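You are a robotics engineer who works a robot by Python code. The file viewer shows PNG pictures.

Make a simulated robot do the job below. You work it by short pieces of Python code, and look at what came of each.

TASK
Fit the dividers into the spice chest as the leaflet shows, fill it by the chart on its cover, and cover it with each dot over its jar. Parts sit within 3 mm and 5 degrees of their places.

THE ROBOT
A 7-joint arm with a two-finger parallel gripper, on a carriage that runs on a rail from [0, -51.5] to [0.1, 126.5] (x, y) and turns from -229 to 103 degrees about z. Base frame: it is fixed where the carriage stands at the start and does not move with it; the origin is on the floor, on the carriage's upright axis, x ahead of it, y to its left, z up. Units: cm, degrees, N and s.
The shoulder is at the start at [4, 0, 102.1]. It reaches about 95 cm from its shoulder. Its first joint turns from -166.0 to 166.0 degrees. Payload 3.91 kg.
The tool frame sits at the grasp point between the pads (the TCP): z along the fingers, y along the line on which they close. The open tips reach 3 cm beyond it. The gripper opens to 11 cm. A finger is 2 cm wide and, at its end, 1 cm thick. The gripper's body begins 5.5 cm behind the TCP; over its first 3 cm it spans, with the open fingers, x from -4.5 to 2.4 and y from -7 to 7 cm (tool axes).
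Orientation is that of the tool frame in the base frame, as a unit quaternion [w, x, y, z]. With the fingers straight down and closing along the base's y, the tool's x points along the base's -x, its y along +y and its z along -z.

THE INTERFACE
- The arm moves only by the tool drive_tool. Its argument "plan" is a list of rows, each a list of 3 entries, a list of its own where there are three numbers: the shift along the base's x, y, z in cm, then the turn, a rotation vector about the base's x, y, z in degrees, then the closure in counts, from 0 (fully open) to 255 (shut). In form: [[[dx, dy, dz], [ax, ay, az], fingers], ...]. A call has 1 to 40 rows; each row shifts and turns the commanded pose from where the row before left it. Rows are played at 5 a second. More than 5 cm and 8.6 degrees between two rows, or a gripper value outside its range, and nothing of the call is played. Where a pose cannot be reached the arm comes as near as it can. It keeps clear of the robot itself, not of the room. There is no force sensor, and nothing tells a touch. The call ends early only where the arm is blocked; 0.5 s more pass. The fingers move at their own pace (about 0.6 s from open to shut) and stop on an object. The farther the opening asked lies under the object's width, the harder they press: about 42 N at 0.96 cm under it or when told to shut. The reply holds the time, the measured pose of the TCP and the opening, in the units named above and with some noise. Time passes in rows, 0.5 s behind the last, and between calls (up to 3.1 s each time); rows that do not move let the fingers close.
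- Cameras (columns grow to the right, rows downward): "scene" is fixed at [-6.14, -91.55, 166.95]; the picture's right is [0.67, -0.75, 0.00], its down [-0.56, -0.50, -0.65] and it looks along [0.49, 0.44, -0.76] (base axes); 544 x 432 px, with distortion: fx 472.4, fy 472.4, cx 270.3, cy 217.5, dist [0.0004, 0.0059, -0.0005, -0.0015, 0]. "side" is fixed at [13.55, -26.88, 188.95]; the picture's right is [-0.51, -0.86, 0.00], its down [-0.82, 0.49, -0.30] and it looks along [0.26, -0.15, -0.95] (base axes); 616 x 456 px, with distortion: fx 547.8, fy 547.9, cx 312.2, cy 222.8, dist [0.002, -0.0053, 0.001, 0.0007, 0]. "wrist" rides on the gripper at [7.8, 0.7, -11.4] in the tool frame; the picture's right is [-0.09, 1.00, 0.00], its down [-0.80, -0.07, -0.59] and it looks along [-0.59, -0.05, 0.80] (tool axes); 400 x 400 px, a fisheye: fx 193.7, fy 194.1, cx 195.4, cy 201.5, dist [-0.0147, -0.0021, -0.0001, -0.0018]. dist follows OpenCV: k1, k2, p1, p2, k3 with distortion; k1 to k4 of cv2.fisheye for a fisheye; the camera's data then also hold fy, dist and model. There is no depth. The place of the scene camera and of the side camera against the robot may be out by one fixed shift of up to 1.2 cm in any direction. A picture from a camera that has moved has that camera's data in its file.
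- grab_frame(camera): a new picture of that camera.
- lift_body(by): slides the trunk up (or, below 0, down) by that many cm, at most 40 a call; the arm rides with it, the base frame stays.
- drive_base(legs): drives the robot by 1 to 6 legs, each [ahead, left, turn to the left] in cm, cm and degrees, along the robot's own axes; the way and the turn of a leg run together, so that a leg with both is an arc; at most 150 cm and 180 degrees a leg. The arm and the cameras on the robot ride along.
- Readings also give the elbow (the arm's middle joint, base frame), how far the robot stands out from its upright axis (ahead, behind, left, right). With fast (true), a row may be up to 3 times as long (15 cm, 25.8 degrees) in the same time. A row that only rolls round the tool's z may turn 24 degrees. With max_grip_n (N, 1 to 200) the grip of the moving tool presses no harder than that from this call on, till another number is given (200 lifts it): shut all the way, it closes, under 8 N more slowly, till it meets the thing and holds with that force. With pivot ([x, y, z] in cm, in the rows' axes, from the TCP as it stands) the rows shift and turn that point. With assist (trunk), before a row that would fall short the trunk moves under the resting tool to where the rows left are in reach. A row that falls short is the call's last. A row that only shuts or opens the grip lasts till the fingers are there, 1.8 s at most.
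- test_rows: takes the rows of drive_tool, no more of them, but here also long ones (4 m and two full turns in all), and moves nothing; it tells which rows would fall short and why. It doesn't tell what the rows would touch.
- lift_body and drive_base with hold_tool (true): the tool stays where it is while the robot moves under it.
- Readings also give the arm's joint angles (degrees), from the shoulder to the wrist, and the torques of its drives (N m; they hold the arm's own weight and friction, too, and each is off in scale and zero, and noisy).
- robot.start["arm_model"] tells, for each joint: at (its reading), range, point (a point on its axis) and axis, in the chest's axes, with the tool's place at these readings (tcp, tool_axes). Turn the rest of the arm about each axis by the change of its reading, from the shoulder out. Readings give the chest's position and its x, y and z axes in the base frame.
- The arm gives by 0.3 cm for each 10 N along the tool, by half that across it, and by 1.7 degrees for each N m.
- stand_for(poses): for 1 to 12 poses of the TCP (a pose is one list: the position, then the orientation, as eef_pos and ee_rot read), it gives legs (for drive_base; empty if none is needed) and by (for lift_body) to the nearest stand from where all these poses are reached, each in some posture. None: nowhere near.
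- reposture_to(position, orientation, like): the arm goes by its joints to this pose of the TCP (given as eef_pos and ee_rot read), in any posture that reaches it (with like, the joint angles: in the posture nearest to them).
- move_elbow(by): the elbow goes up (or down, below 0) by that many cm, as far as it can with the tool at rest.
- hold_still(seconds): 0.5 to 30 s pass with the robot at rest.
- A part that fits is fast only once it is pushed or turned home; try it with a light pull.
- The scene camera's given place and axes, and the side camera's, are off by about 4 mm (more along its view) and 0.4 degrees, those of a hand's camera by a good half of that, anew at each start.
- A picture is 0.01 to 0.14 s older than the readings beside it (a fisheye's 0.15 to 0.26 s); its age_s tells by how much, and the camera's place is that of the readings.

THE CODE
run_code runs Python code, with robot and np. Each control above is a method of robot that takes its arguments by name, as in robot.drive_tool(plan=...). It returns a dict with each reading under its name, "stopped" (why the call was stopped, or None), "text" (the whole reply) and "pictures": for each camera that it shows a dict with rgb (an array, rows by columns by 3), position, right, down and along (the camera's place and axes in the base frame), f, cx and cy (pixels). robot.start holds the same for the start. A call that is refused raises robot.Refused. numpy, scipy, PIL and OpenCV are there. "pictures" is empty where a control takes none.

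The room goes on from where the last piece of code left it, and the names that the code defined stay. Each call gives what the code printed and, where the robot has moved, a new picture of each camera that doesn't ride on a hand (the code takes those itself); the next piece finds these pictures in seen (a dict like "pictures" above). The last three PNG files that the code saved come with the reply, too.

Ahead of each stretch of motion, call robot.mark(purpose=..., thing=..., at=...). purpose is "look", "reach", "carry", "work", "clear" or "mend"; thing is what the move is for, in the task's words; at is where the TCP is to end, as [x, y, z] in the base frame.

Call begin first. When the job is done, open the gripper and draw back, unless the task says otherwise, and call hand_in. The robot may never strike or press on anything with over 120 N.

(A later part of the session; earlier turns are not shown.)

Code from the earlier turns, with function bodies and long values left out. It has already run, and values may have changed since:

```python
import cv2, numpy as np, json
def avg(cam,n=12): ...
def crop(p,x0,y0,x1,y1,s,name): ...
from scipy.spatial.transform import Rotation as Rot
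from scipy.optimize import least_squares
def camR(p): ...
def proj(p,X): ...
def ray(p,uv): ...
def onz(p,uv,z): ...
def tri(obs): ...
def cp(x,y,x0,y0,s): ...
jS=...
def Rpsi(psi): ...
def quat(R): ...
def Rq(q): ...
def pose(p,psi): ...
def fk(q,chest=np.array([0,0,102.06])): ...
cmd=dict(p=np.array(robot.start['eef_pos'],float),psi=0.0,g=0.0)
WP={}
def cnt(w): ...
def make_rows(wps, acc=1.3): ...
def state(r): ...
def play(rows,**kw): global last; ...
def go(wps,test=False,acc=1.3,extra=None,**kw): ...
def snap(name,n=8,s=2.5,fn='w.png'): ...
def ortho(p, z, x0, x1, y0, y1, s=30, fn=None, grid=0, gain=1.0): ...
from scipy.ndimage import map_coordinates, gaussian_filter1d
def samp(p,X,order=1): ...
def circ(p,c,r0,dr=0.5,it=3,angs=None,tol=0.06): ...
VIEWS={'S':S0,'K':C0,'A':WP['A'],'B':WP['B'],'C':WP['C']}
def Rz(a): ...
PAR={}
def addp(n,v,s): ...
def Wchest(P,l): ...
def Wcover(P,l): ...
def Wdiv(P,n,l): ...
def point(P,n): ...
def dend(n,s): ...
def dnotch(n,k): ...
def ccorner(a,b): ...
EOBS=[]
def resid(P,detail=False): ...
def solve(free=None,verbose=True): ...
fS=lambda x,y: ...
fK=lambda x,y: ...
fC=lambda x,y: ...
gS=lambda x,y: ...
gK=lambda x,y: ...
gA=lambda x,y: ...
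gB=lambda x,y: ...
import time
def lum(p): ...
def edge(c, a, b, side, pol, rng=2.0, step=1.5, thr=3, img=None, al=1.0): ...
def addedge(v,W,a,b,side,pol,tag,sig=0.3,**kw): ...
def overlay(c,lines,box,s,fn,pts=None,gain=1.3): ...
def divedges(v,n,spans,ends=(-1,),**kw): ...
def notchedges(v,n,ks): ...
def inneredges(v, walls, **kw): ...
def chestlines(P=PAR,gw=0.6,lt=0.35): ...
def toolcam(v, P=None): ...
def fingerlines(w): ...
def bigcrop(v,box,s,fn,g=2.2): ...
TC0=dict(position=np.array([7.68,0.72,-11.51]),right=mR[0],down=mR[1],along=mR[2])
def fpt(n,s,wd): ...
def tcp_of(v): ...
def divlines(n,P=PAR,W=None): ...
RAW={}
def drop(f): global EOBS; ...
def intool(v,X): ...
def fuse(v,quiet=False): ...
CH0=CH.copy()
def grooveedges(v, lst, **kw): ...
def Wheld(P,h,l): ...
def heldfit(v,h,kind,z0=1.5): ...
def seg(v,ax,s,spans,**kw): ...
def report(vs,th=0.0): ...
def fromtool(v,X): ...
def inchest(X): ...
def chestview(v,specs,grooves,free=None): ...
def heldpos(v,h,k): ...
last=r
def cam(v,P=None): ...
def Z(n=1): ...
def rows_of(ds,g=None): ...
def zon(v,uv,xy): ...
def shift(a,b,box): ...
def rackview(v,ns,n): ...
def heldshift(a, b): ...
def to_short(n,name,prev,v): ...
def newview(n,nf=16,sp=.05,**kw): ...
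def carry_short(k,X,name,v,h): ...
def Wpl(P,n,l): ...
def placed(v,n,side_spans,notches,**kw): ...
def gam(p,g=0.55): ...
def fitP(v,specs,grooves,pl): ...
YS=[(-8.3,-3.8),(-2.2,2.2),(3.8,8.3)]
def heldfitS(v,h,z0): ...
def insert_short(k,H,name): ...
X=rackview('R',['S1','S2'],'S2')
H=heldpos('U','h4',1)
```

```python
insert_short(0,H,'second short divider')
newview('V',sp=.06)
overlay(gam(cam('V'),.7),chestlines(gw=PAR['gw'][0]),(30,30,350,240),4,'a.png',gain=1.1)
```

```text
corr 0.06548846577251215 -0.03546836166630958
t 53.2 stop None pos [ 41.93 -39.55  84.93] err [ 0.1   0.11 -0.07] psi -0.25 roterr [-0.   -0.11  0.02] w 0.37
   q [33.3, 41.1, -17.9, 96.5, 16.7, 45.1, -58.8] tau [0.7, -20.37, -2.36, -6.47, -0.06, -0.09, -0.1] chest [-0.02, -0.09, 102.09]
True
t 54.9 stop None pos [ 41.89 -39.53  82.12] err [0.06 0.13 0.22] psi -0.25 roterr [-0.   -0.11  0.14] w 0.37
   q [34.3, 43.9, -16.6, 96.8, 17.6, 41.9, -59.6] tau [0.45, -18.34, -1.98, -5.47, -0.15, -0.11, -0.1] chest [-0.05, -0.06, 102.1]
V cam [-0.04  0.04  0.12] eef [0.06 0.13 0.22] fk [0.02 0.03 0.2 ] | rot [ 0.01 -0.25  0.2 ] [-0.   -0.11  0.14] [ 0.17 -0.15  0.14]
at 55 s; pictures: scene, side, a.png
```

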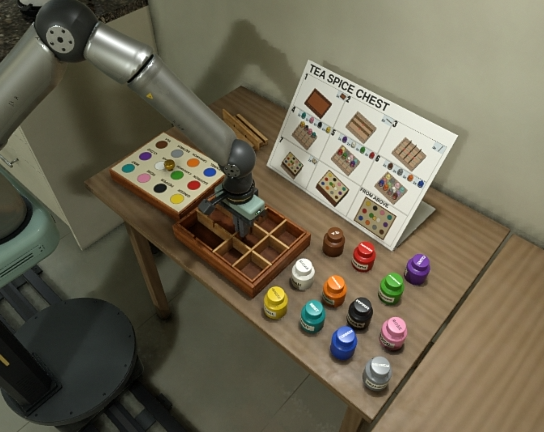

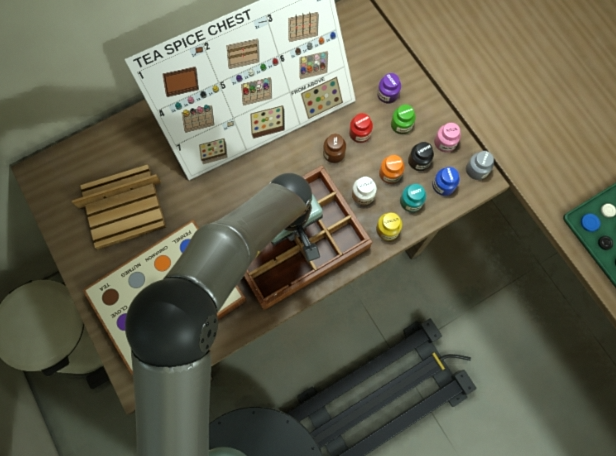

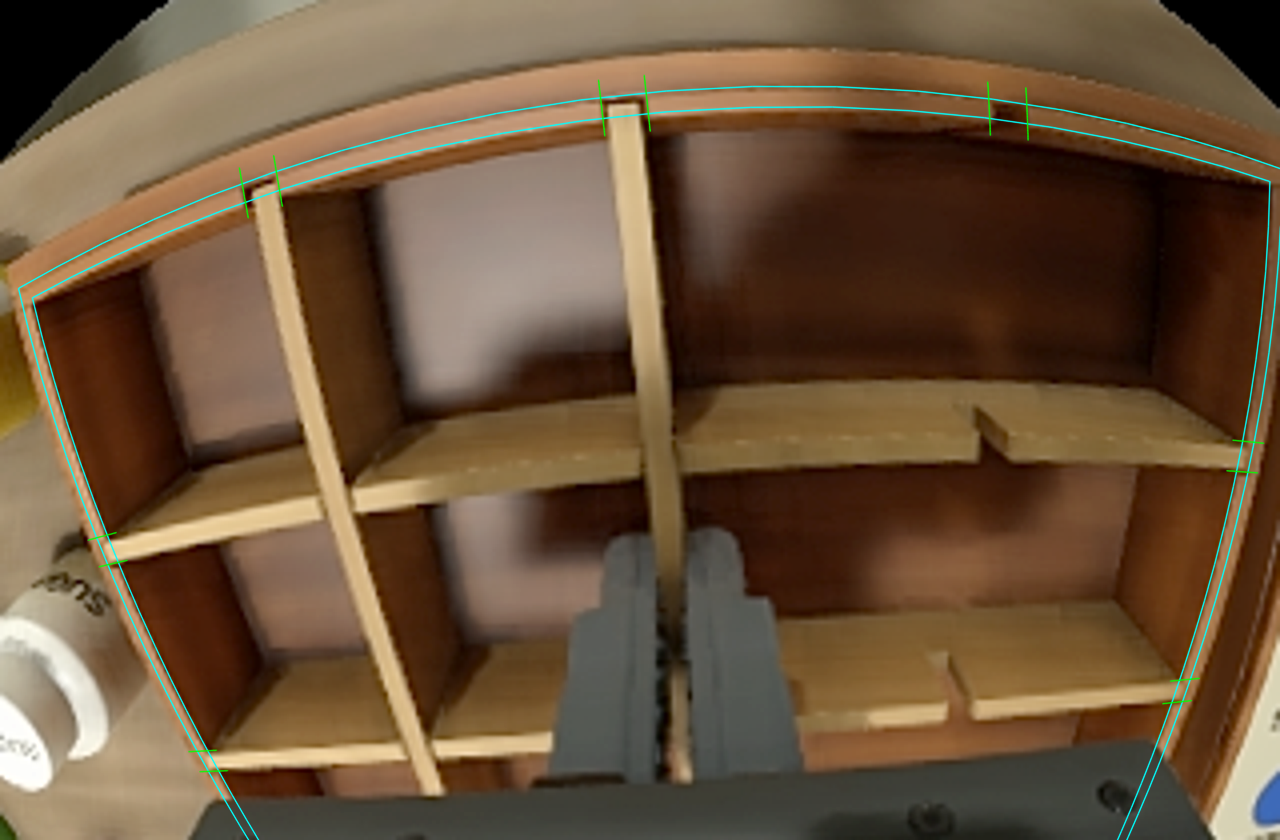

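```python
to_short('S1','third short divider','second short divider','W')
X=rackview('W',['S1'],'S1')
assert abs(X[1,1])<0.2 and abs(X[1,0])<0.3
carry_short(1,X,'third short divider','X','h5')
fitP('X',[('y',-1,YS[:2]),('y',1,YS),('x',-1,[(-10.3,-6.8),(-5.3,-.8),(.8,4.8),(7.2,11)])],[],
   [('P2',[(1,[(-11.3,-7),(-5,-1),(1,4.4),(7.6,11.3)])],[]),('P1',[(1,[(-11.3,-7),(-5.3,-1),(1,2.6),(9.6,11.3)])],[])])
heldfitS('X','h5',X[1,2]); H=heldpos('X','h5',1); report(['X','TX'],0.2)
overlay(gam(cam('X')),chestlines(gw=PAR['gw'][0]),(20,40,290,235),5,'a.png',np.concatenate([e[2] for e in EOBS if e[0] in('X','TX')]),gain=1.1)
```

```text
t 55.7 stop None pos [ 41.9  -39.53  82.07] err [0.07 0.13 0.07] psi -0.25 roterr [-0.   -0.11  0.14] w 2.16
   q [34.3, 43.9, -16.6, 96.9, 17.6, 41.8, -59.6] tau [0.62, -20.6, -2.61, -6.19, -0.11, -0.02, -0.07] chest [-0.03, -0.08, 102.08]
t 59.8 stop None pos [ 69.9  -11.82  81.51] err [ 0.09  0.19 -0.09] psi 78.1 roterr [ 0.16 -0.02 -0.12] w 2.16
   q [10.9, 59.4, 1.3, 63.3, -1.3, 57.4, -87.6] tau [0.5, -25.06, 0.09, -7.67, -0.11, -0.14, -0.05] chest [0.11, 0.03, 102.22]
W cam [ 0.1  -0.04 -0.04] eef [ 0.09  0.19 -0.09] fk [0.17 0.16 0.  ] | rot [-0.05 -0.06 -0.03] [ 0.16 -0.02 -0.12] [ 0.04  0.08 -0.04]
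chi2/n 0.07129443102225479
chi2/n 0.07128593168144505
cW [ 0.02 -0.04 -0.06  0.03  0.    0.01] [[9.075, 0.1, 1.394], [0.075, 0.108, 1.397], [-8.925, 0.116, 1.401]]
t 60.4 stop None pos [ 69.88 -11.81  81.5 ] err [ 0.07  0.2  -0.1 ] psi 78.1 roterr [ 0.09  0.07 -0.12] w 0.37
   q [10.9, 59.4, 1.3, 63.3, -1.3, 57.4, -87.6] tau [1.09, -25.26, 0.16, -8.0, -0.07, -0.16, -0.07] chest [0.11, 0.03, 102.22]
t 64.3 stop None pos [ 41.92 -33.5   86.24] err [ 0.09  0.09 -0.11] psi -0.25 roterr [ 0.    0.11 -0.09] w 0.37
   q [27.6, 34.9, -17.8, 105.5, 15.0, 41.9, -53.4] tau [0.33, -18.13, -1.95, -6.65, -0.18, -0.07, -0.05] chest [0.05, 0.04, 102.07]
X cam [-0.03  0.04 -0.07] eef [ 0.09  0.09 -0.11] fk [0.15 0.14 0.03] | rot [-0.11  0.1   0.01] [ 0.    0.11 -0.09] [-0.08  0.09  0.02]
chi2/n 0.07813379555520854
chi2/n 0.0744522576785572
cX [ 0.03 -0.07 -0.06  0.1  -0.05  0.12]
h5 [0.063, -0.02, 1.395, 0.002, -0.012] +- [0.01, 0.01, 0.02, 0.05, 0.03]
chi2/n 0.0735202375666177
[[-9.171, 6.159, 0.416], [-0.023, 6.103, 0.384], [9.124, 6.047, 0.352]]
[('X', 'iny1', 0.27), ('X', 'P2side1', -0.34), ('X', 'P2side1', -0.27), ('X', 'P1side1', 0.24), ('X', 'P1side1', 0.24)]
at 64 s; pictures: scene, side, a.png
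```

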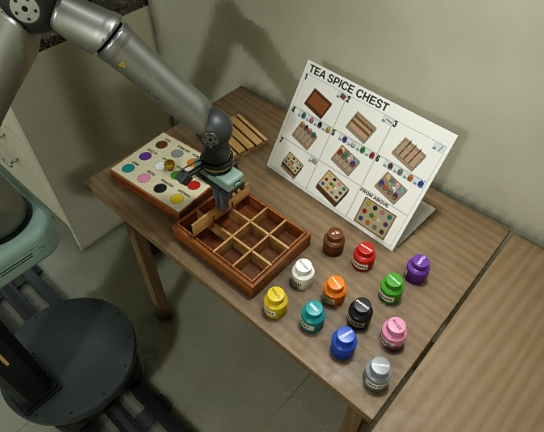

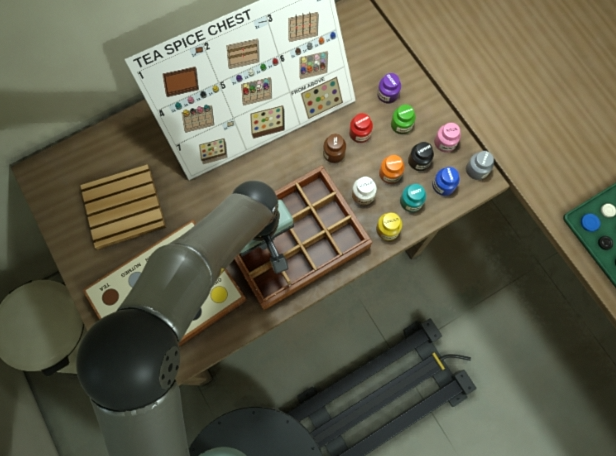

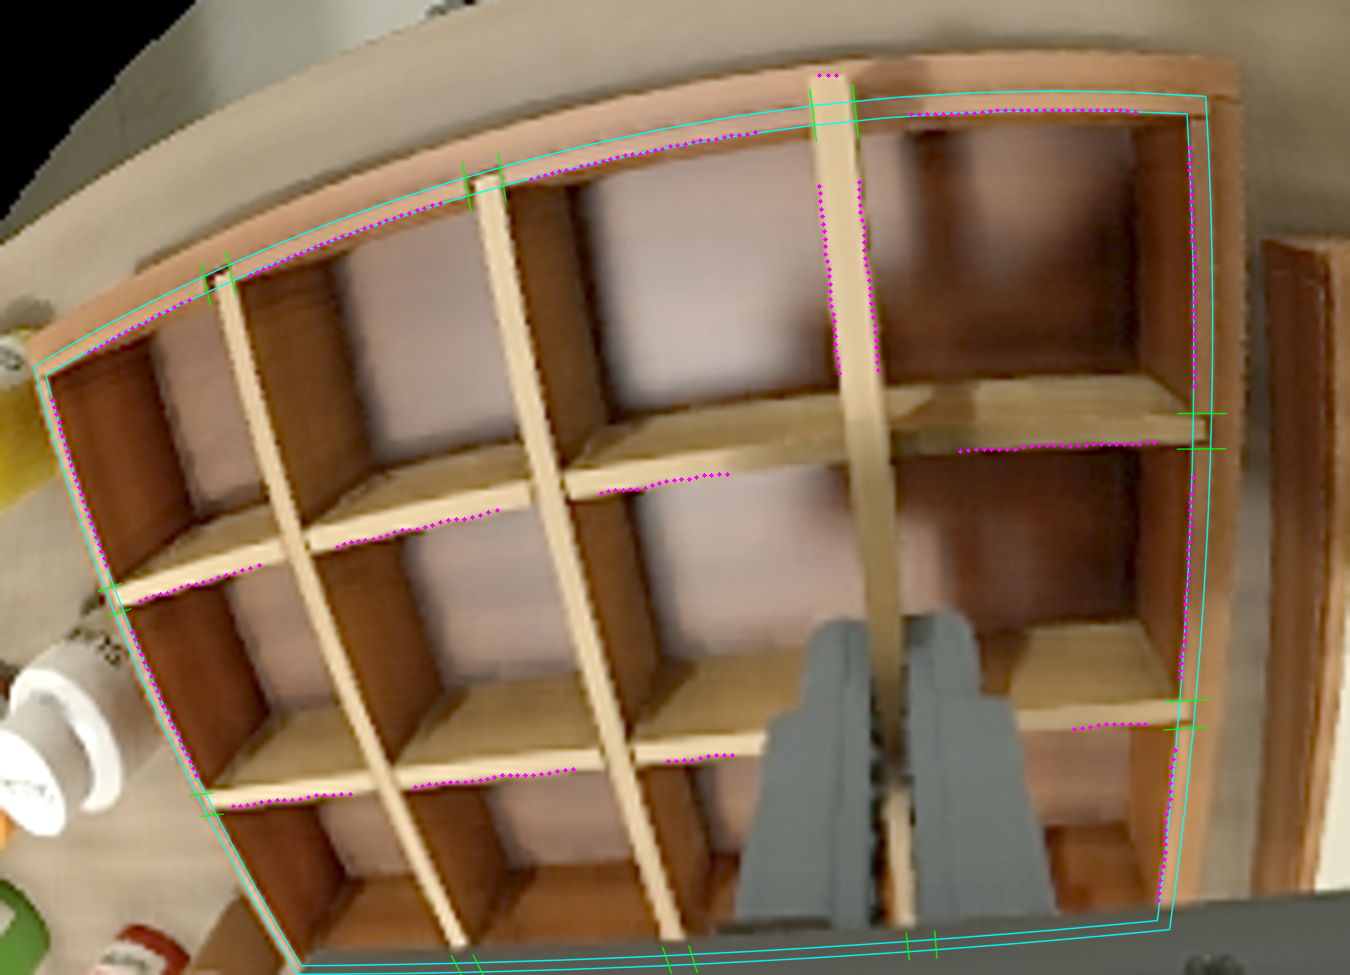

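```python
tau0=last['joint torques']
r=play(rows_of([[0.02,-0.10,-.1,0.3],[0,0,-.2],[0,0,-.35],[0,0,-.4],[0,0,-.3]]))
ok=(r['joint torques'][1]-tau0[1])<2.0 and r['eef_pos'][2]-cmd['p'][2]<0.3
print(ok)
if ok:
    rem=cmd['p'][2]-81.85
    play(rows_of([[0,0,-rem*f] for f in (.16,.25,.24,.17,.11,.07,0,0)]))
newview('Y',sp=.06)
overlay(gam(cam('Y'),.7),chestlines(gw=PAR['gw'][0]),(0,30,320,240),4,'a.png',gain=1.1)
```

```text
t 65.7 stop None pos [ 41.98 -33.46  85.06] err [0.13 0.23 0.06] psi 0.05 roterr [-0.    0.11 -0.28] w 0.37
   q [28.2, 36.3, -17.2, 105.6, 15.6, 40.4, -54.0] tau [1.28, -18.82, -1.86, -6.12, -0.07, -0.11, -0.09] chest [0.05, 0.04, 102.07]
True
t 67.4 stop None pos [ 41.85 -33.68  81.97] err [-0.    0.01  0.12] psi 0.05 roterr [ 0.11 -0.11 -0.16] w 0.37
   q [29.4, 39.5, -15.7, 105.9, 16.7, 36.8, -55.0] tau [0.72, -17.65, -2.24, -5.42, -0.1, -0.16, 0.05] chest [0.04, 0.05, 102.07]
Y cam [0.01 0.16 0.15] eef [-0.    0.01  0.12] fk [0.09 0.14 0.14] | rot [-0.04 -0.1  -0.11] [ 0.11 -0.11 -0.16] [-0.03 -0.03 -0.19]
at 67 s; pictures: scene, side, a.png
```

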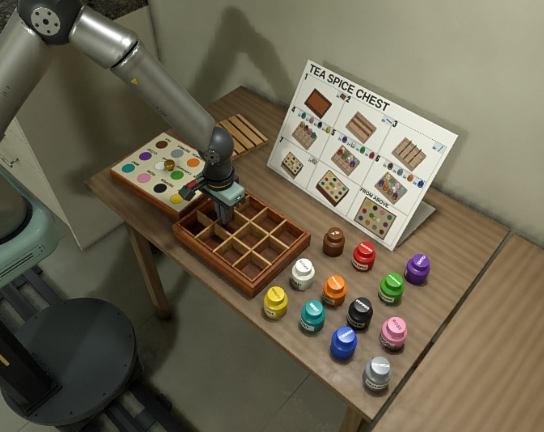

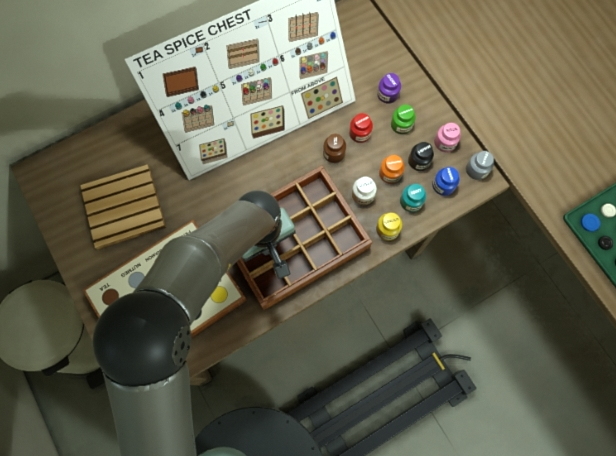

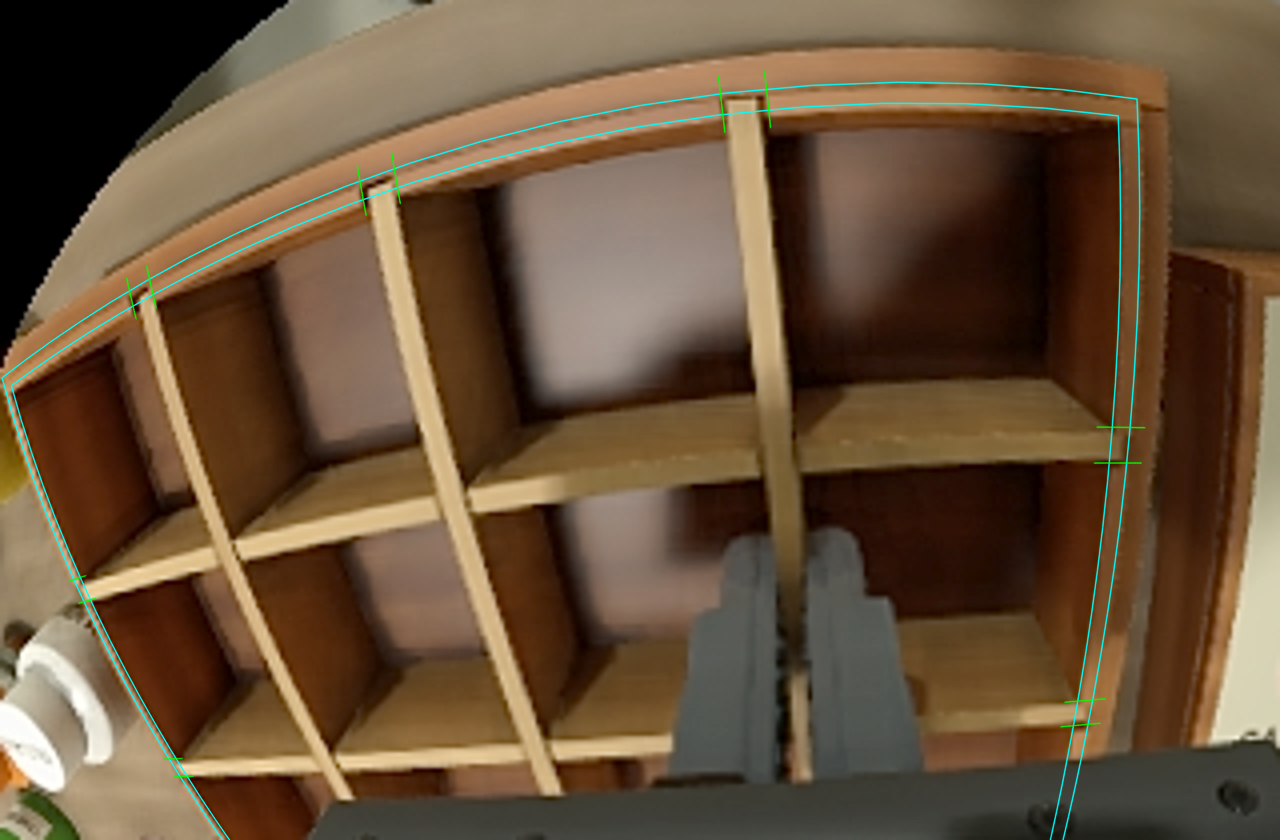

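```python
t0=time.time(); solve(verbose=False); print(time.time()-t0)
for k in ['mount','chest','cover','pitch','inner','dz','P1','P2','pz']: print(k,PAR[k].round(3))
for k in jS: print(k,PAR['pt_j'+k])
def ring(c,r,z,n=36,col=(0,255,255)):
    th=np.linspace(0,2*np.pi,n+1); P=np.c_[c[0]+r*np.cos(th),c[1]+r*np.sin(th),np.full(n+1,z)]; return [(P[i],P[i+1],col) for i in range(n)]
def jarlines(c,zt=81.95,rc=1.6,rb=2.35,hc=1.6,H=5.55): return ring(c,rc,zt)+ring(c,rc,zt-hc,col=(0,255,0))+ring(c,rb,zt-hc-.15,col=(255,0,0))+ring(c,rb,zt-H,col=(255,0,255))
overlay(cam('P'),jarlines(PAR['pt_jwhite'])+jarlines(PAR['pt_jyellow']),(55,60,145,215),7,'a.png',gain=1.0)
overlay(cam('K'),sum([jarlines(PAR['pt_j'+k]) for k in jS],[]),(255,220,420,400),7,'b.png',gain=1.1)
overlay(cam('A'),sum([jarlines(PAR['pt_j'+k]) for k in jS],[]),(0,35,130,190),8,'c.png',gain=1.1)
```

```text
chi2/n 0.07314506229168259
44.67773962020874
mount [-0.25 -0.2   0.31 -0.3  -0.17  0.05]
chest [ 41.77 -39.62  80.75  -0.02]
cover [ 43.88 -10.99  79.7    4.16]
pitch [6.03]
inner [ 8.85 11.83]
dz [80.2]
P1 [ 3.   -0.04 -0.03]
P2 [-3.01 -0.07  0.04]
pz [-0.17]
brown [ 54.37 -57.44  82.1 ]
red [ 55.72 -65.09  81.84]
purple [ 60.83 -76.01  81.77]
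green [ 52.6  -74.42  81.88]
pink [ 43.81 -80.42  81.96]
black [ 43.07 -72.79  81.88]
orange [ 43.87 -65.61  81.84]
white [ 42.54 -57.79  82.23]
grey [ 34.69 -82.6   81.96]
blue [ 35.56 -74.2   81.96]
teal [ 35.97 -65.88  82.07]
yellow [ 33.34 -58.01  81.95]
at 67 s; pictures: a.png, b.png, c.png
```

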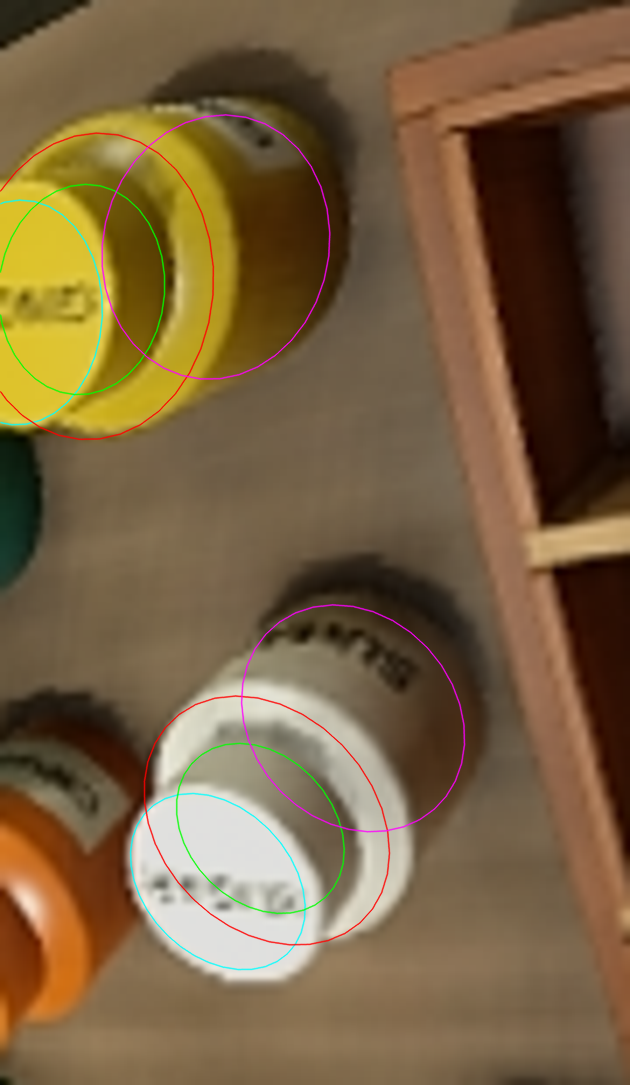

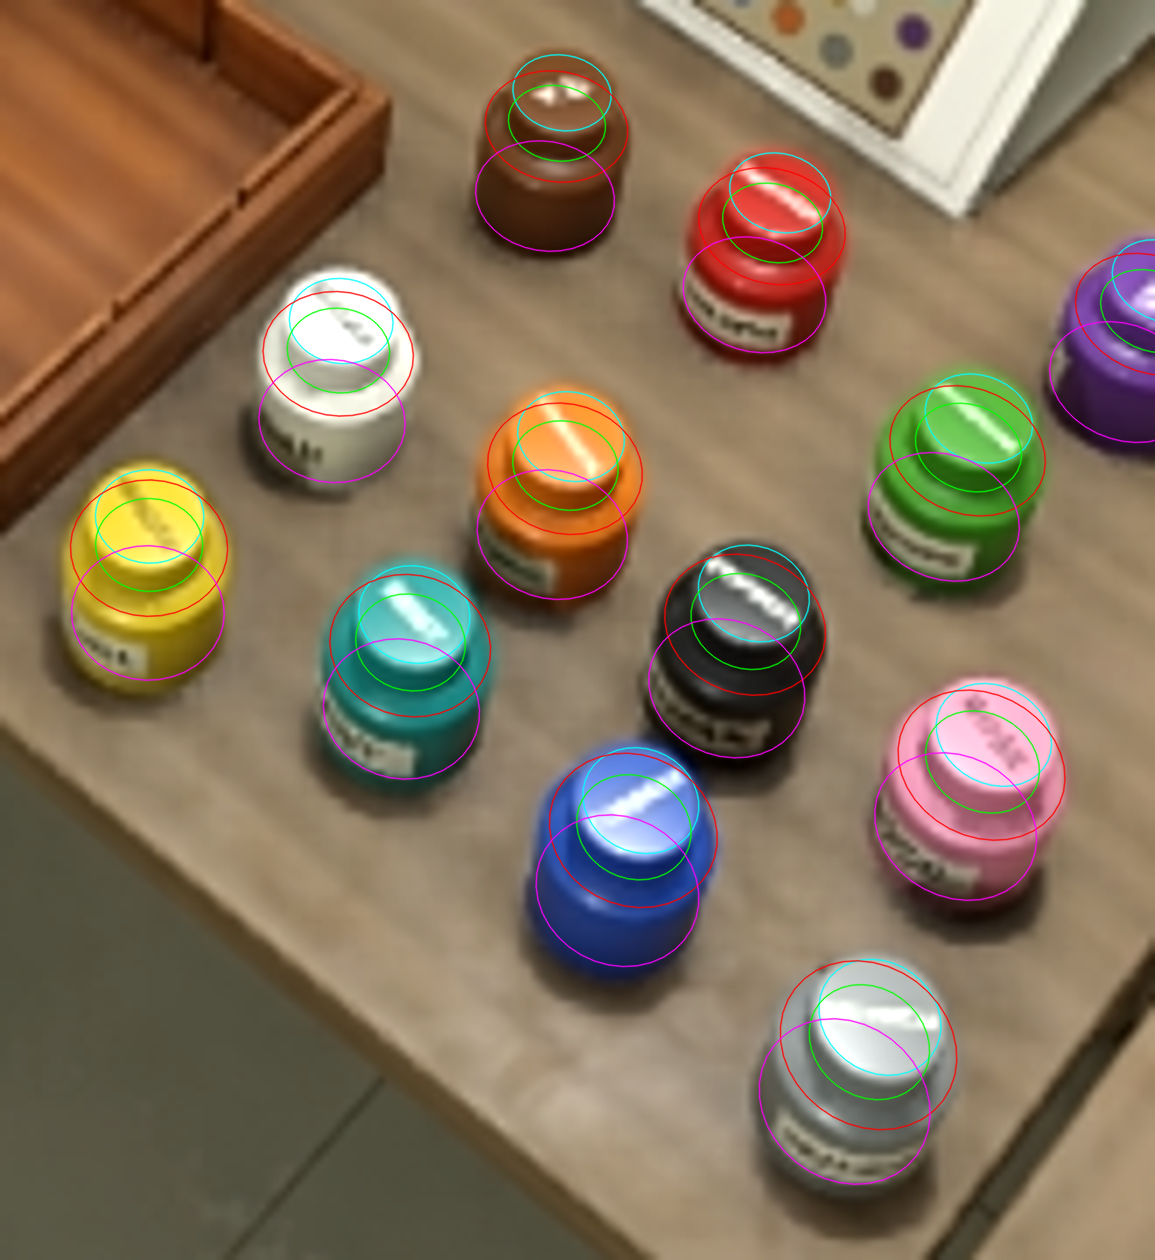

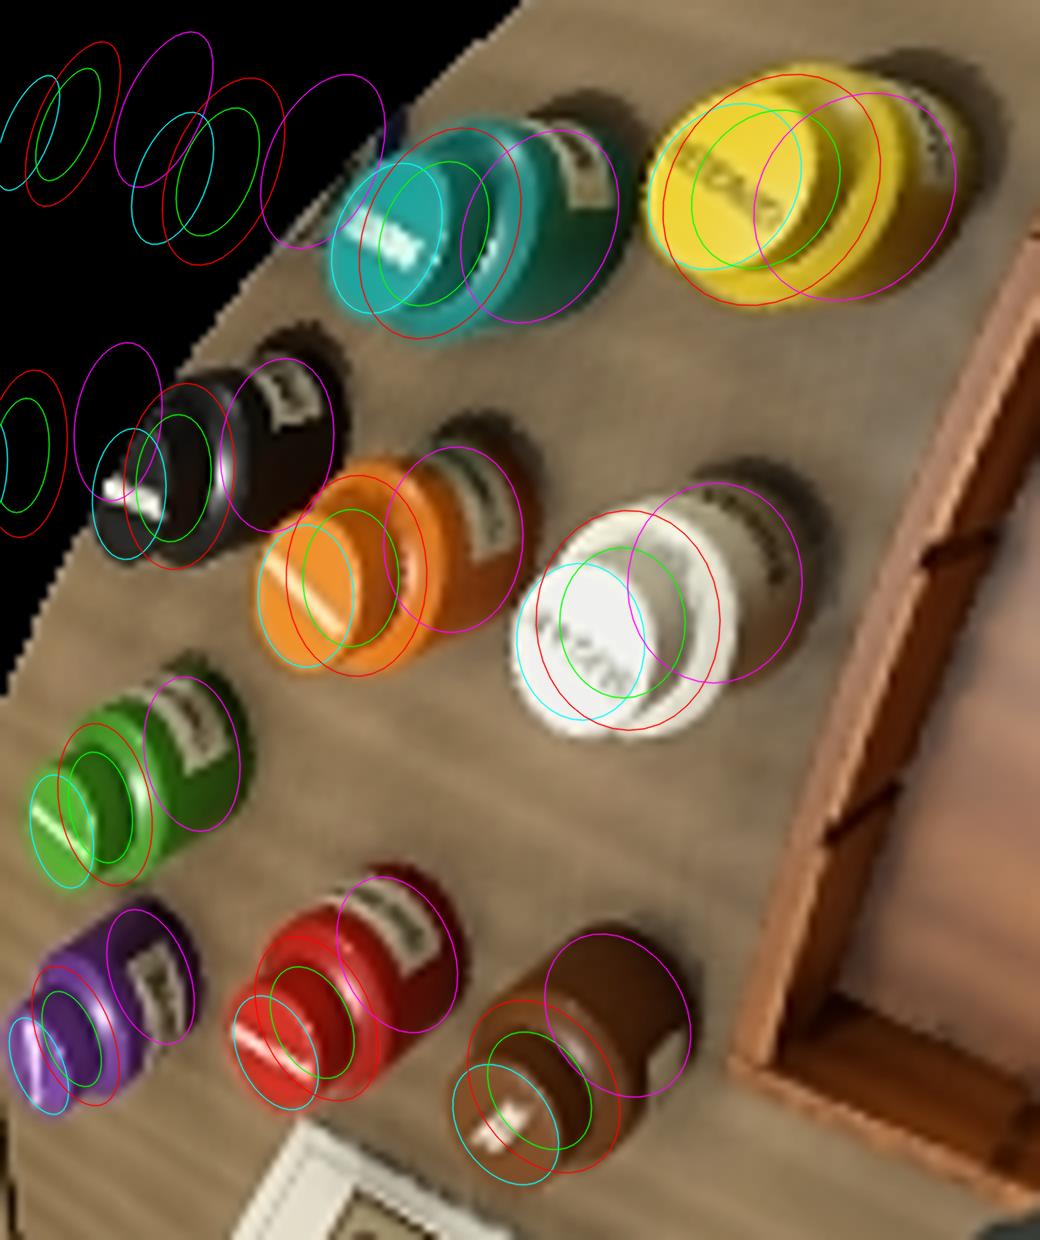

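```python
def curve_edges(c,X,N,rng=2.0,thr=3):
    # X: 3D points on a curve (ordered), N: outward 3D normals ; returns found pixels, 2D normals, mask
    u=proj(c,X); d=np.gradient(u,axis=0); d/=np.linalg.norm(d,axis=1)[:,None]+1e-9; nn=np.stack([-d[:,1],d[:,0]],1)
    ss=np.arange(-rng-1,rng+1.01,0.1); G=0
    for k in range(3):
        I=0
        for o in (-0.8,0,0.8):
            U=u[:,None,:]+nn[:,None,:]*ss[None,:,None]+d[:,None,:]*o
            I=I+map_coordinates(c['rgb'][...,k].astype(float),[U[...,1],U[...,0]],order=1,mode='nearest')/3
        G=G+(gaussian_filter1d(I,4,axis=1,order=1)*10)**2
    g=np.sqrt(G/3); out=u.copy(); ok=np.zeros(len(u),bool)
    for i in range(len(u)):
        gi=g[i]; j=10+gi[10:-10].argmax()
        if gi[j]<thr or j<=10 or j>=len(ss)-11: continue
        lo=j;hi=j
        while lo>0 and gi[lo-1]>0.6*gi[j] and j-lo<12: lo-=1
        while hi<len(ss)-1 and gi[hi+1]>0.6*gi[j] and hi-j<12: hi+=1
        w=gi[lo:hi+1]-0.6*gi[j]; out[i]=u[i]+nn[i]*(w*ss[lo:hi+1]).sum()/w.sum(); ok[i]=True
    h,wd=c['rgb'].shape[:2]; ok&=(u[:,0]>3)&(u[:,1]>3)&(u[:,0]<wd-4)&(u[:,1]<h-4)
    if c['model']=='fisheye': ok&=np.hypot(u[:,0]-199.5,u[:,1]-199.5)<200
    return out,nn,ok
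JD=dict(zt=81.95,rc=1.75,zs=80.0,rb=2.5)
def jarpts(c,xy,D,kind,th=None):
    az=np.arctan2(c['position'][1]-xy[1],c['position'][0]-xy[0])
    if kind=='top':
        th=az+np.radians(np.arange(-180,180,6.)) if th is None else th; return np.c_[xy[0]+D['rc']*np.cos(th),xy[1]+D['rc']*np.sin(th),np.full(len(th),D['zt'])],th
    if kind=='sh':
        th=az+np.radians(np.arange(-110,110,5.)) if th is None else th; return np.c_[xy[0]+D['rb']*np.cos(th),xy[1]+D['rb']*np.sin(th),np.full(len(th),D['zs'])],th
    s=1 if kind=='l' else -1; dist=np.hypot(*(c['position'][:2]-xy)); a=az+s*np.arccos(min(1,D['rb']/dist)); z=np.linspace(77.2,79.4,10)
    return np.c_[np.full(10,xy[0]+D['rb']*np.cos(a)),np.full(10,xy[1]+D['rb']*np.sin(a)),z],None
JX={k:PAR['pt_j'+k][:2].copy() for k in jS}
use=[(v,k) for v in 'SK' for k in jS]+[('A',k) for k in ['yellow','teal','white','orange','red','brown','green','purple']]+[('P','white'),('P','yellow'),('Q','white'),('U','white'),('X','white')]
cs={v:cam(v) for v in set(u[0] for u in use)}; names=list(JX)
for it in range(3):
    meas=[]
    for v,k in use:
        for kind in ('top','sh','l','r'):
            Xp,th=jarpts(cs[v],JX[k],JD,kind); u,nn,ok=curve_edges(cs[v],Xp,None,rng=2.5 if it==0 else 1.5,thr=4)
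            if ok.any(): meas.append((v,k,kind,th,u,nn,ok))
    def f(x):
        D=dict(zip(['zt','rc','zs','rb'],x[:4])); o=[]
        for v,k,kind,th,u,nn,ok in meas:
            i=names.index(k); Xp,_=jarpts(cs[v],x[4+2*i:6+2*i],D,kind,th); o.append(((proj(cs[v],Xp)-u)*nn).sum(1)[ok])
        return np.concatenate(o)
    s=least_squares(f,np.r_[[JD[k] for k in ['zt','rc','zs','rb']],np.concatenate([JX[k] for k in names])],loss='cauchy',f_scale=0.4)
    JD=dict(zip(['zt','rc','zs','rb'],s.x[:4])); JX={k:s.x[4+2*i:6+2*i].copy() for i,k in enumerate(names)}
print(JD,np.median(np.abs(s.fun))); print(JX)
def jl(xy,dz=0): return ring(xy,JD['rc'],JD['zt']+dz)+ring(xy,JD['rb'],JD['zs']+dz,col=(255,0,0))+ring(xy,JD['rb'],76.38+dz,col=(255,0,255))
overlay(cam('P'),jl(JX['white'])+jl(JX['yellow']),(55,60,145,215),7,'a.png',gain=1.0)
overlay(cam('S'),sum([jl(JX[k]) for k in jS],[]),(315,65,500,245),6,'b.png',gain=1.0)
```

```text
{'zt': np.float64(81.9298095424946), 'rc': np.float64(1.7610444761371715), 'zs': np.float64(79.75962243169745), 'rb': np.float64(2.4646340166797454)} 0.1630233551261658
{'brown': array([ 54.45, -57.46]), 'red': array([ 55.63, -65.11]), 'purple': array([ 60.74, -76.  ]), 'green': array([ 52.55, -74.38]), 'pink': array([ 43.83, -80.39]), 'black': array([ 43.11, -72.78]), 'orange': array([ 43.8 , -65.58]), 'white': array([ 42.65, -57.71]), 'grey': array([ 34.73, -82.64]), 'blue': array([ 35.5 , -74.14]), 'teal': array([ 35.97, -65.89]), 'yellow': array([ 33.24, -57.97])}
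at 67 s; pictures: a.png, b.png
```

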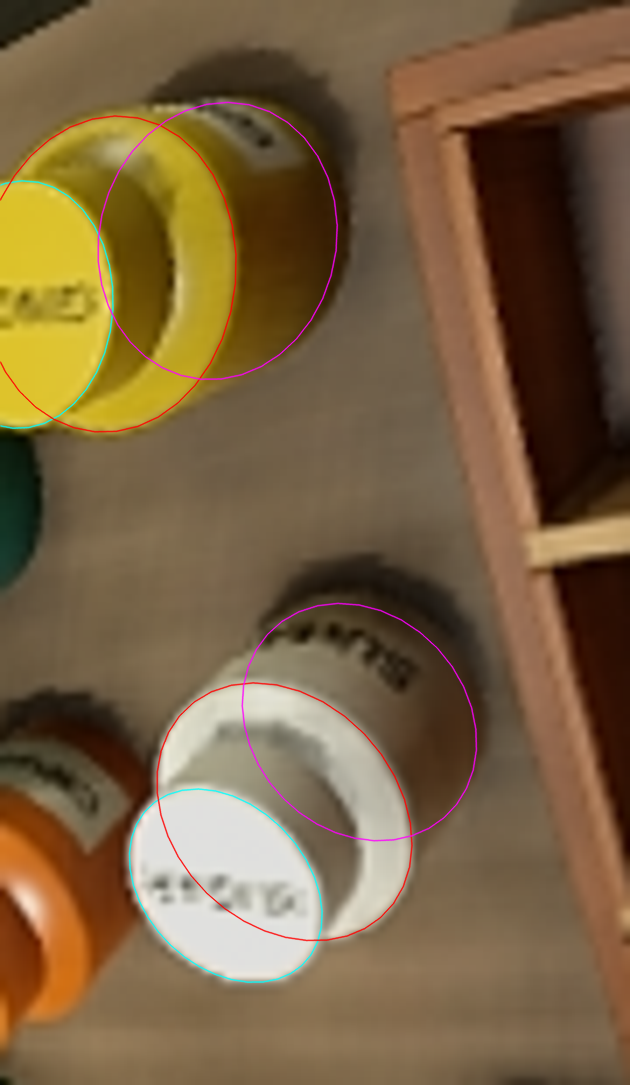

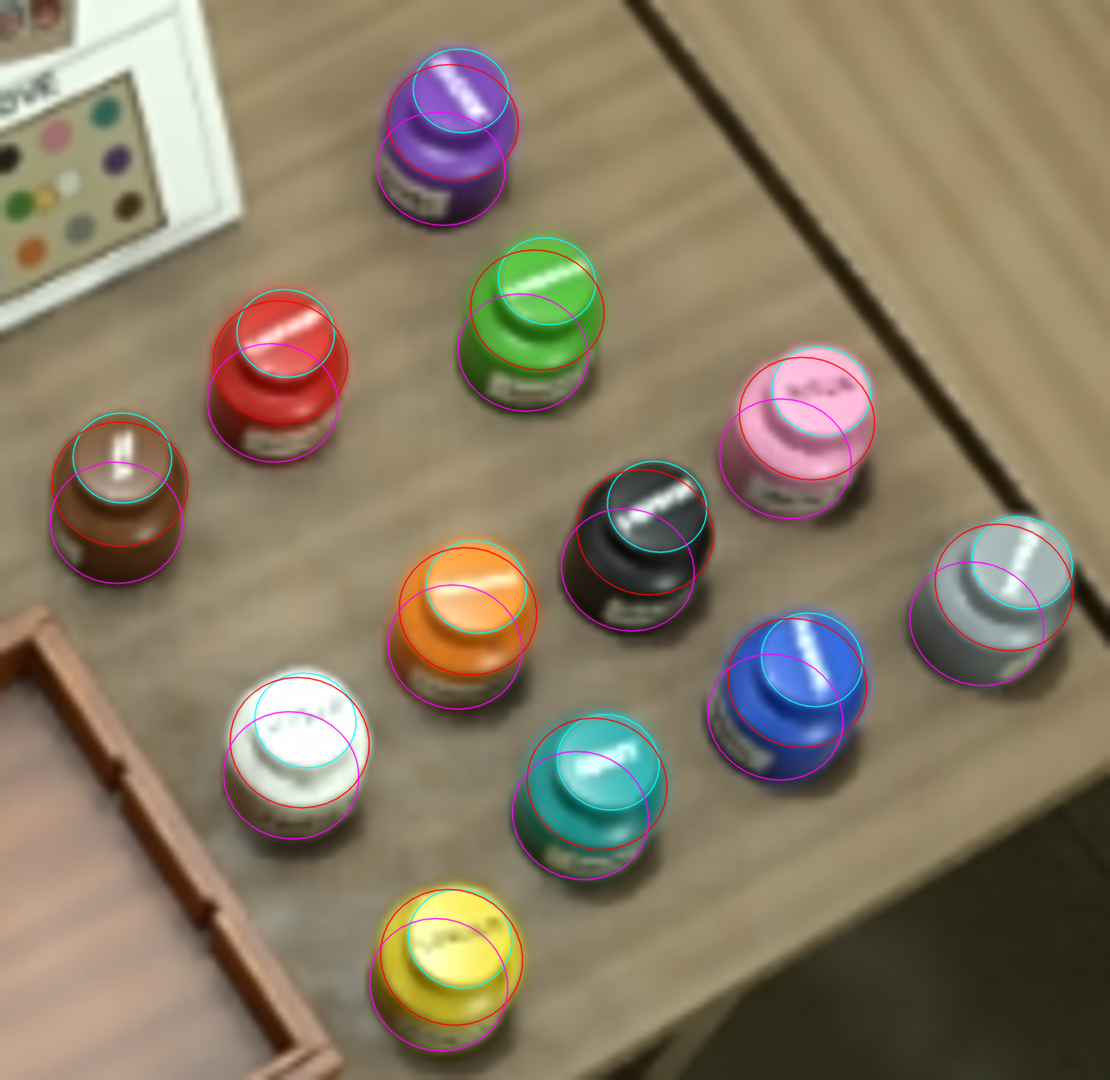

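```python
robot.mark(purpose='clear',thing='third short divider',at=[41.85,-33.7,86])
play(rows_of([[0,0,.1]],int(cnt(2.4))))
robot.mark(purpose='reach',thing='mint jar',at=[JX['teal'][0],JX['teal'][1],83.4])
go([dict(p=cmd['p']+[0,0,4.6],r=2.5),dict(p=[JX['teal'][0],JX['teal'][1]+34,88.5],w=5.0,psi=0)])
ch_before=np.array(last['chest position']); print(last['robot x, y, heading'],last['chest axes'])
r=robot.drive_base(legs=[[0,-34,0]]); last=r; print(r['text'])
```

```text
t 68.0 stop None pos [ 41.84 -33.69  81.96] err [-0.01  0.    0.01] psi 0.05 roterr [ 0.11 -0.11 -0.28] w 2.35
   q [29.4, 39.5, -15.7, 106.0, 16.7, 36.8, -55.0] tau [0.27, -18.76, -2.21, -5.57, -0.14, -0.04, -0.06] chest [0.05, 0.04, 102.06]
t 69.7 stop None pos [ 36.12 -31.86  88.36] err [ 0.15  0.03 -0.14] psi -0.0 roterr [ 0.11 -0.23 -0.11] w 4.99
   q [28.0, 26.8, -20.2, 116.1, 14.4, 39.3, -57.3] tau [0.53, -15.85, -2.13, -6.56, -0.18, 0.02, -0.06] chest [0.07, 0.05, 102.12]
[0.23, -0.25, -0.1] [[1.0, 0.0, -0.0002], [0.0, 1.0, 0.0], [0.0002, 0.0, 1.0]]
t: 71.7
eef_pos: [35.96, -66.11, 88.52]
ee_rot: [0.001, 0.002, 1.0, 0.002]
width: 4.99
joint angles: [28.0, 26.8, -20.2, 116.0, 14.4, 39.5, -57.3]
joint torques: [0.27, -15.69, -1.34, -5.84, -0.05, 0.07, -0.09]
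elbow: [21.14, -44.84, 134.66]
trunk travel left (down, up): [-46.6, 12.4]
robot x, y, heading: [-0.16, -34.26, -0.2]
stands out: [41.7, 20.9, 181.6, 38.5]
chest position: [-0.01, -34.04, 102.12]
chest axes: [[1.0, -0.0017, 0.0], [0.0017, 1.0, 0.0009], [0.0, -0.0009, 1.0]]
at 72 s; pictures: scene, side
```

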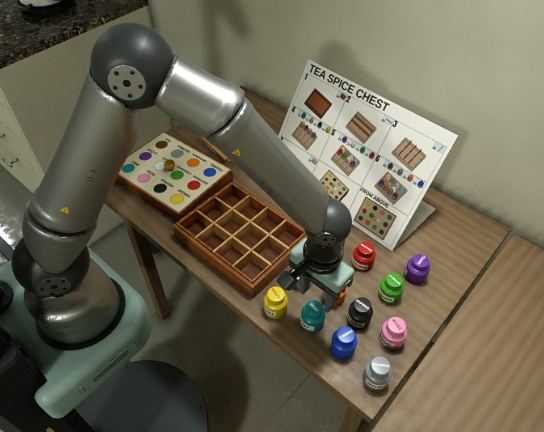

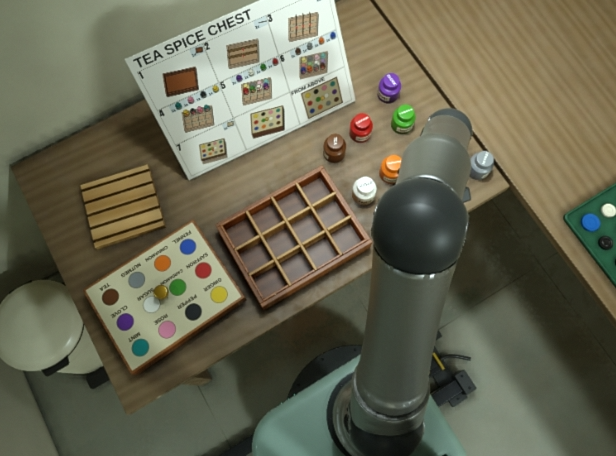

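```python
def fuse(v,quiet=False):
    p=WP[v]
    if v not in RAW: RAW[v]={k:np.array(p[k]) for k in ('position','right','down','along')}
    raw=RAW[v]; Rc=camR(raw).T@camR(TC0); tc=raw['position']-Rc@TC0['position']
    tf,Rf,_=fk(p['joints'],np.zeros(3)); A=p.get('AX',np.eye(3)); tf=A@tf+p.get('CH',CH0); Rf=Rot.from_matrix(A@Rf).as_matrix(); Rc0=Rpsi(p['cmd']['psi'])
    es=[Rot.from_matrix(R@Rc0.T).as_rotvec(degrees=True) for R in (Rc,Rq(p['q']),Rf)]
    c=p['cmd']['p']
    if not quiet: print(v,'cam',tc-c,'eef',p['eef']-c,'fk',tf-c,'| rot',*es)
    t=0.25*tc+0.25*p['eef']+0.5*tf; R=Rot.from_rotvec(np.mean(es,0),degrees=True).as_matrix()@Rc0
    p['position']=t+R@TC0['position']; p['right'],p['down'],p['along']=camR(TC0)@R.T; VIEWS[v]=p; p['tcp']=t; p['R']=R
def newview(n,nf=12,sp=.05,**kw):
    kw.setdefault('fn',None); p=snap(n,nf,**kw); p['CH']=np.array(last['chest position'])+[0,0,0.06]; p['AX']=np.array(last['chest axes']).T; RAW.pop(n,None); fuse(n); addp('c'+n,[0]*6,[sp]*3+[.07]*3); return p
cmd['p']=np.array([35.97,-65.89,88.5])+[-0.06,-0.10,0]; cmd['psi']=-0.1
newview('a0')
def fitjar(c,xy0,dz=0.0,kinds=('top','sh'),rng=3.0,its=3,thm=None):
    xy=np.array(xy0,float); D=dict(JD); D['zt']+=dz; D['zs']+=dz
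    for it in range(its):
        meas=[]
        for kind in kinds:
            Xp,th=jarpts(c,xy,D,kind); u,nn,ok=curve_edges(c,Xp,None,rng=rng if it==0 else 1.5,thr=3)
            ok&=~selfmask(u) if c['model']=='fisheye' else True
            meas.append((kind,th,u,nn,ok))
        f=lambda x:np.concatenate([((proj(c,jarpts(c,x,D,kind,th)[0])-u)*nn).sum(1)[ok] for kind,th,u,nn,ok in meas])
        s=least_squares(f,xy,loss='cauchy',f_scale=0.4); xy=s.x
    return xy,len(s.fun),float(np.mean(np.abs(s.fun)<0.6))
from matplotlib.path import Path as _P
```

```text
a0 cam [ 0.12 -0.09 -0.02] eef [ 0.05 -0.12  0.02] fk [0.1  0.12 0.02] | rot [ 0.   -0.22 -0.12] [ 0.23 -0.11 -0.13] [ 0.13 -0.12 -0.08]
Traceback (most recent call last):
  File "code41", line 27, in <module>
    from matplotlib.path import Path as _P
ModuleNotFoundError: No module named 'matplotlib'
at 72 s; pictures: none, as the robot has not moved
```

```python
def make_mask(wd):
    m=np.zeros((400,400),np.uint8); T=cam('T')
    cv2.fillPoly(m,[np.array([[60,265],[80,228],[200,220],[322,211],[345,250],[399,399],[0,399]],np.int32)],1)
    for s in (-1,1):
        for (z0,z1,t) in ((3.05,0,1.15),(0.3,-6,1.65)):
            P=np.array([[x,s*(wd/2+y),z] for x in (-1,1.1) for y in (-0.05,t) for z in np.linspace(z0,z1,5)])
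            cv2.fillConvexPoly(m,cv2.convexHull(np.round(proj(T,P)).astype(np.int32)),1)
    return cv2.dilate(m,np.ones((3,3),np.uint8))>0
MASK=make_mask(5.0)
def selfmask(u):
    i=np.clip(np.round(u).astype(int),0,399); return MASK[i[:,1],i[:,0]]
c=cam('a0')
for k in ['teal','yellow','blue','white','black','orange','grey']:
    xy,n,f=fitjar(c,JX[k]); print(k,xy-JX[k],n,round(f,2))
overlay(c,sum([jl(JX[k]) for k in ['teal','yellow','blue','white','black','orange','grey','pink']],[])+chestlines(),(20,40,380,250),4,'a.png',gain=1.2)
```

```text
teal [ 0.1  -0.17] 42 0.45
yellow [0.21 0.07] 52 0.65
blue [ 0.07 -0.06] 47 0.49
white [ 0.06 -0.66] 37 1.0
black [-0.05 -0.09] 1 1.0
orange [ 0.27 -0.04] 33 0.48
grey [-0.04 -0.71] 104 0.98
at 72 s; pictures: a.png
```

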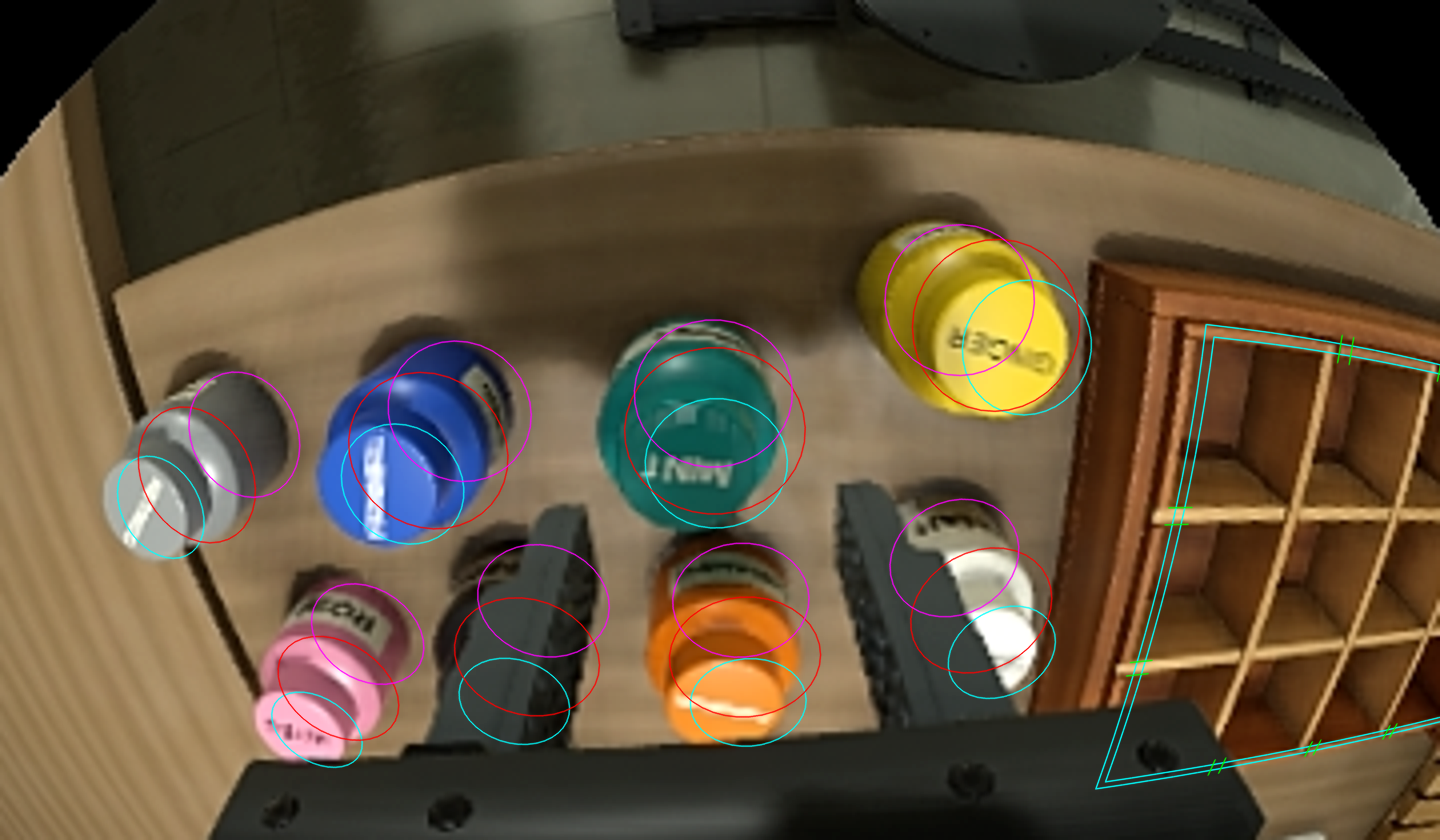

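```python
r=robot.hold_still(seconds=0.5); last=r; state(r); print(r['chest axes'])
newview('a1'); c=cam('a1')
for k in ['teal','yellow','blue','white','orange','grey']:
    a=[fitjar(c,JX[k]+[0,d]) for d in (0,-0.35,-0.7)]; xy,n,f=max(a,key=lambda t:t[1]*t[2]); print(k,xy-JX[k],n,round(f,2))
overlay(c,sum([jl(JX[k]) for k in ['teal','yellow','blue','white','black','orange','grey','pink']],[])+chestlines(),(20,40,380,250),4,'a.png',gain=1.2)
```

```text
t 72.2 stop None pos [ 35.98 -65.94  88.5 ] err [0.07 0.05 0.  ] psi -0.1 roterr [ 0.11 -0.11 -0.13] w 4.99
   q [28.0, 26.8, -20.2, 116.0, 14.4, 39.4, -57.2] tau [0.87, -15.57, -1.68, -6.06, -0.07, -0.02, -0.11] chest [-0.1, -34.15, 102.21]
[[1.0, -0.0017, 0.0], [0.0017, 1.0, -0.0002], [0.0, 0.0002, 1.0]]
a1 cam [-0.02 -0.01  0.03] eef [0.07 0.05 0.  ] fk [ 0.03 -0.03  0.14] | rot [-0.11 -0.06 -0.04] [ 0.11 -0.11 -0.13] [-0.02 -0.18 -0.18]
teal [-0.02 -0.05] 91 0.63
yellow [-0.04 -0.02] 99 0.98
blue [-0.09 -0.1 ] 99 0.92
white [-0.01  0.02] 45 1.0
orange [-0.03 -0.06] 77 0.99
grey [-0.1  -0.07] 103 1.0
at 72 s; pictures: scene, side, a.png
```

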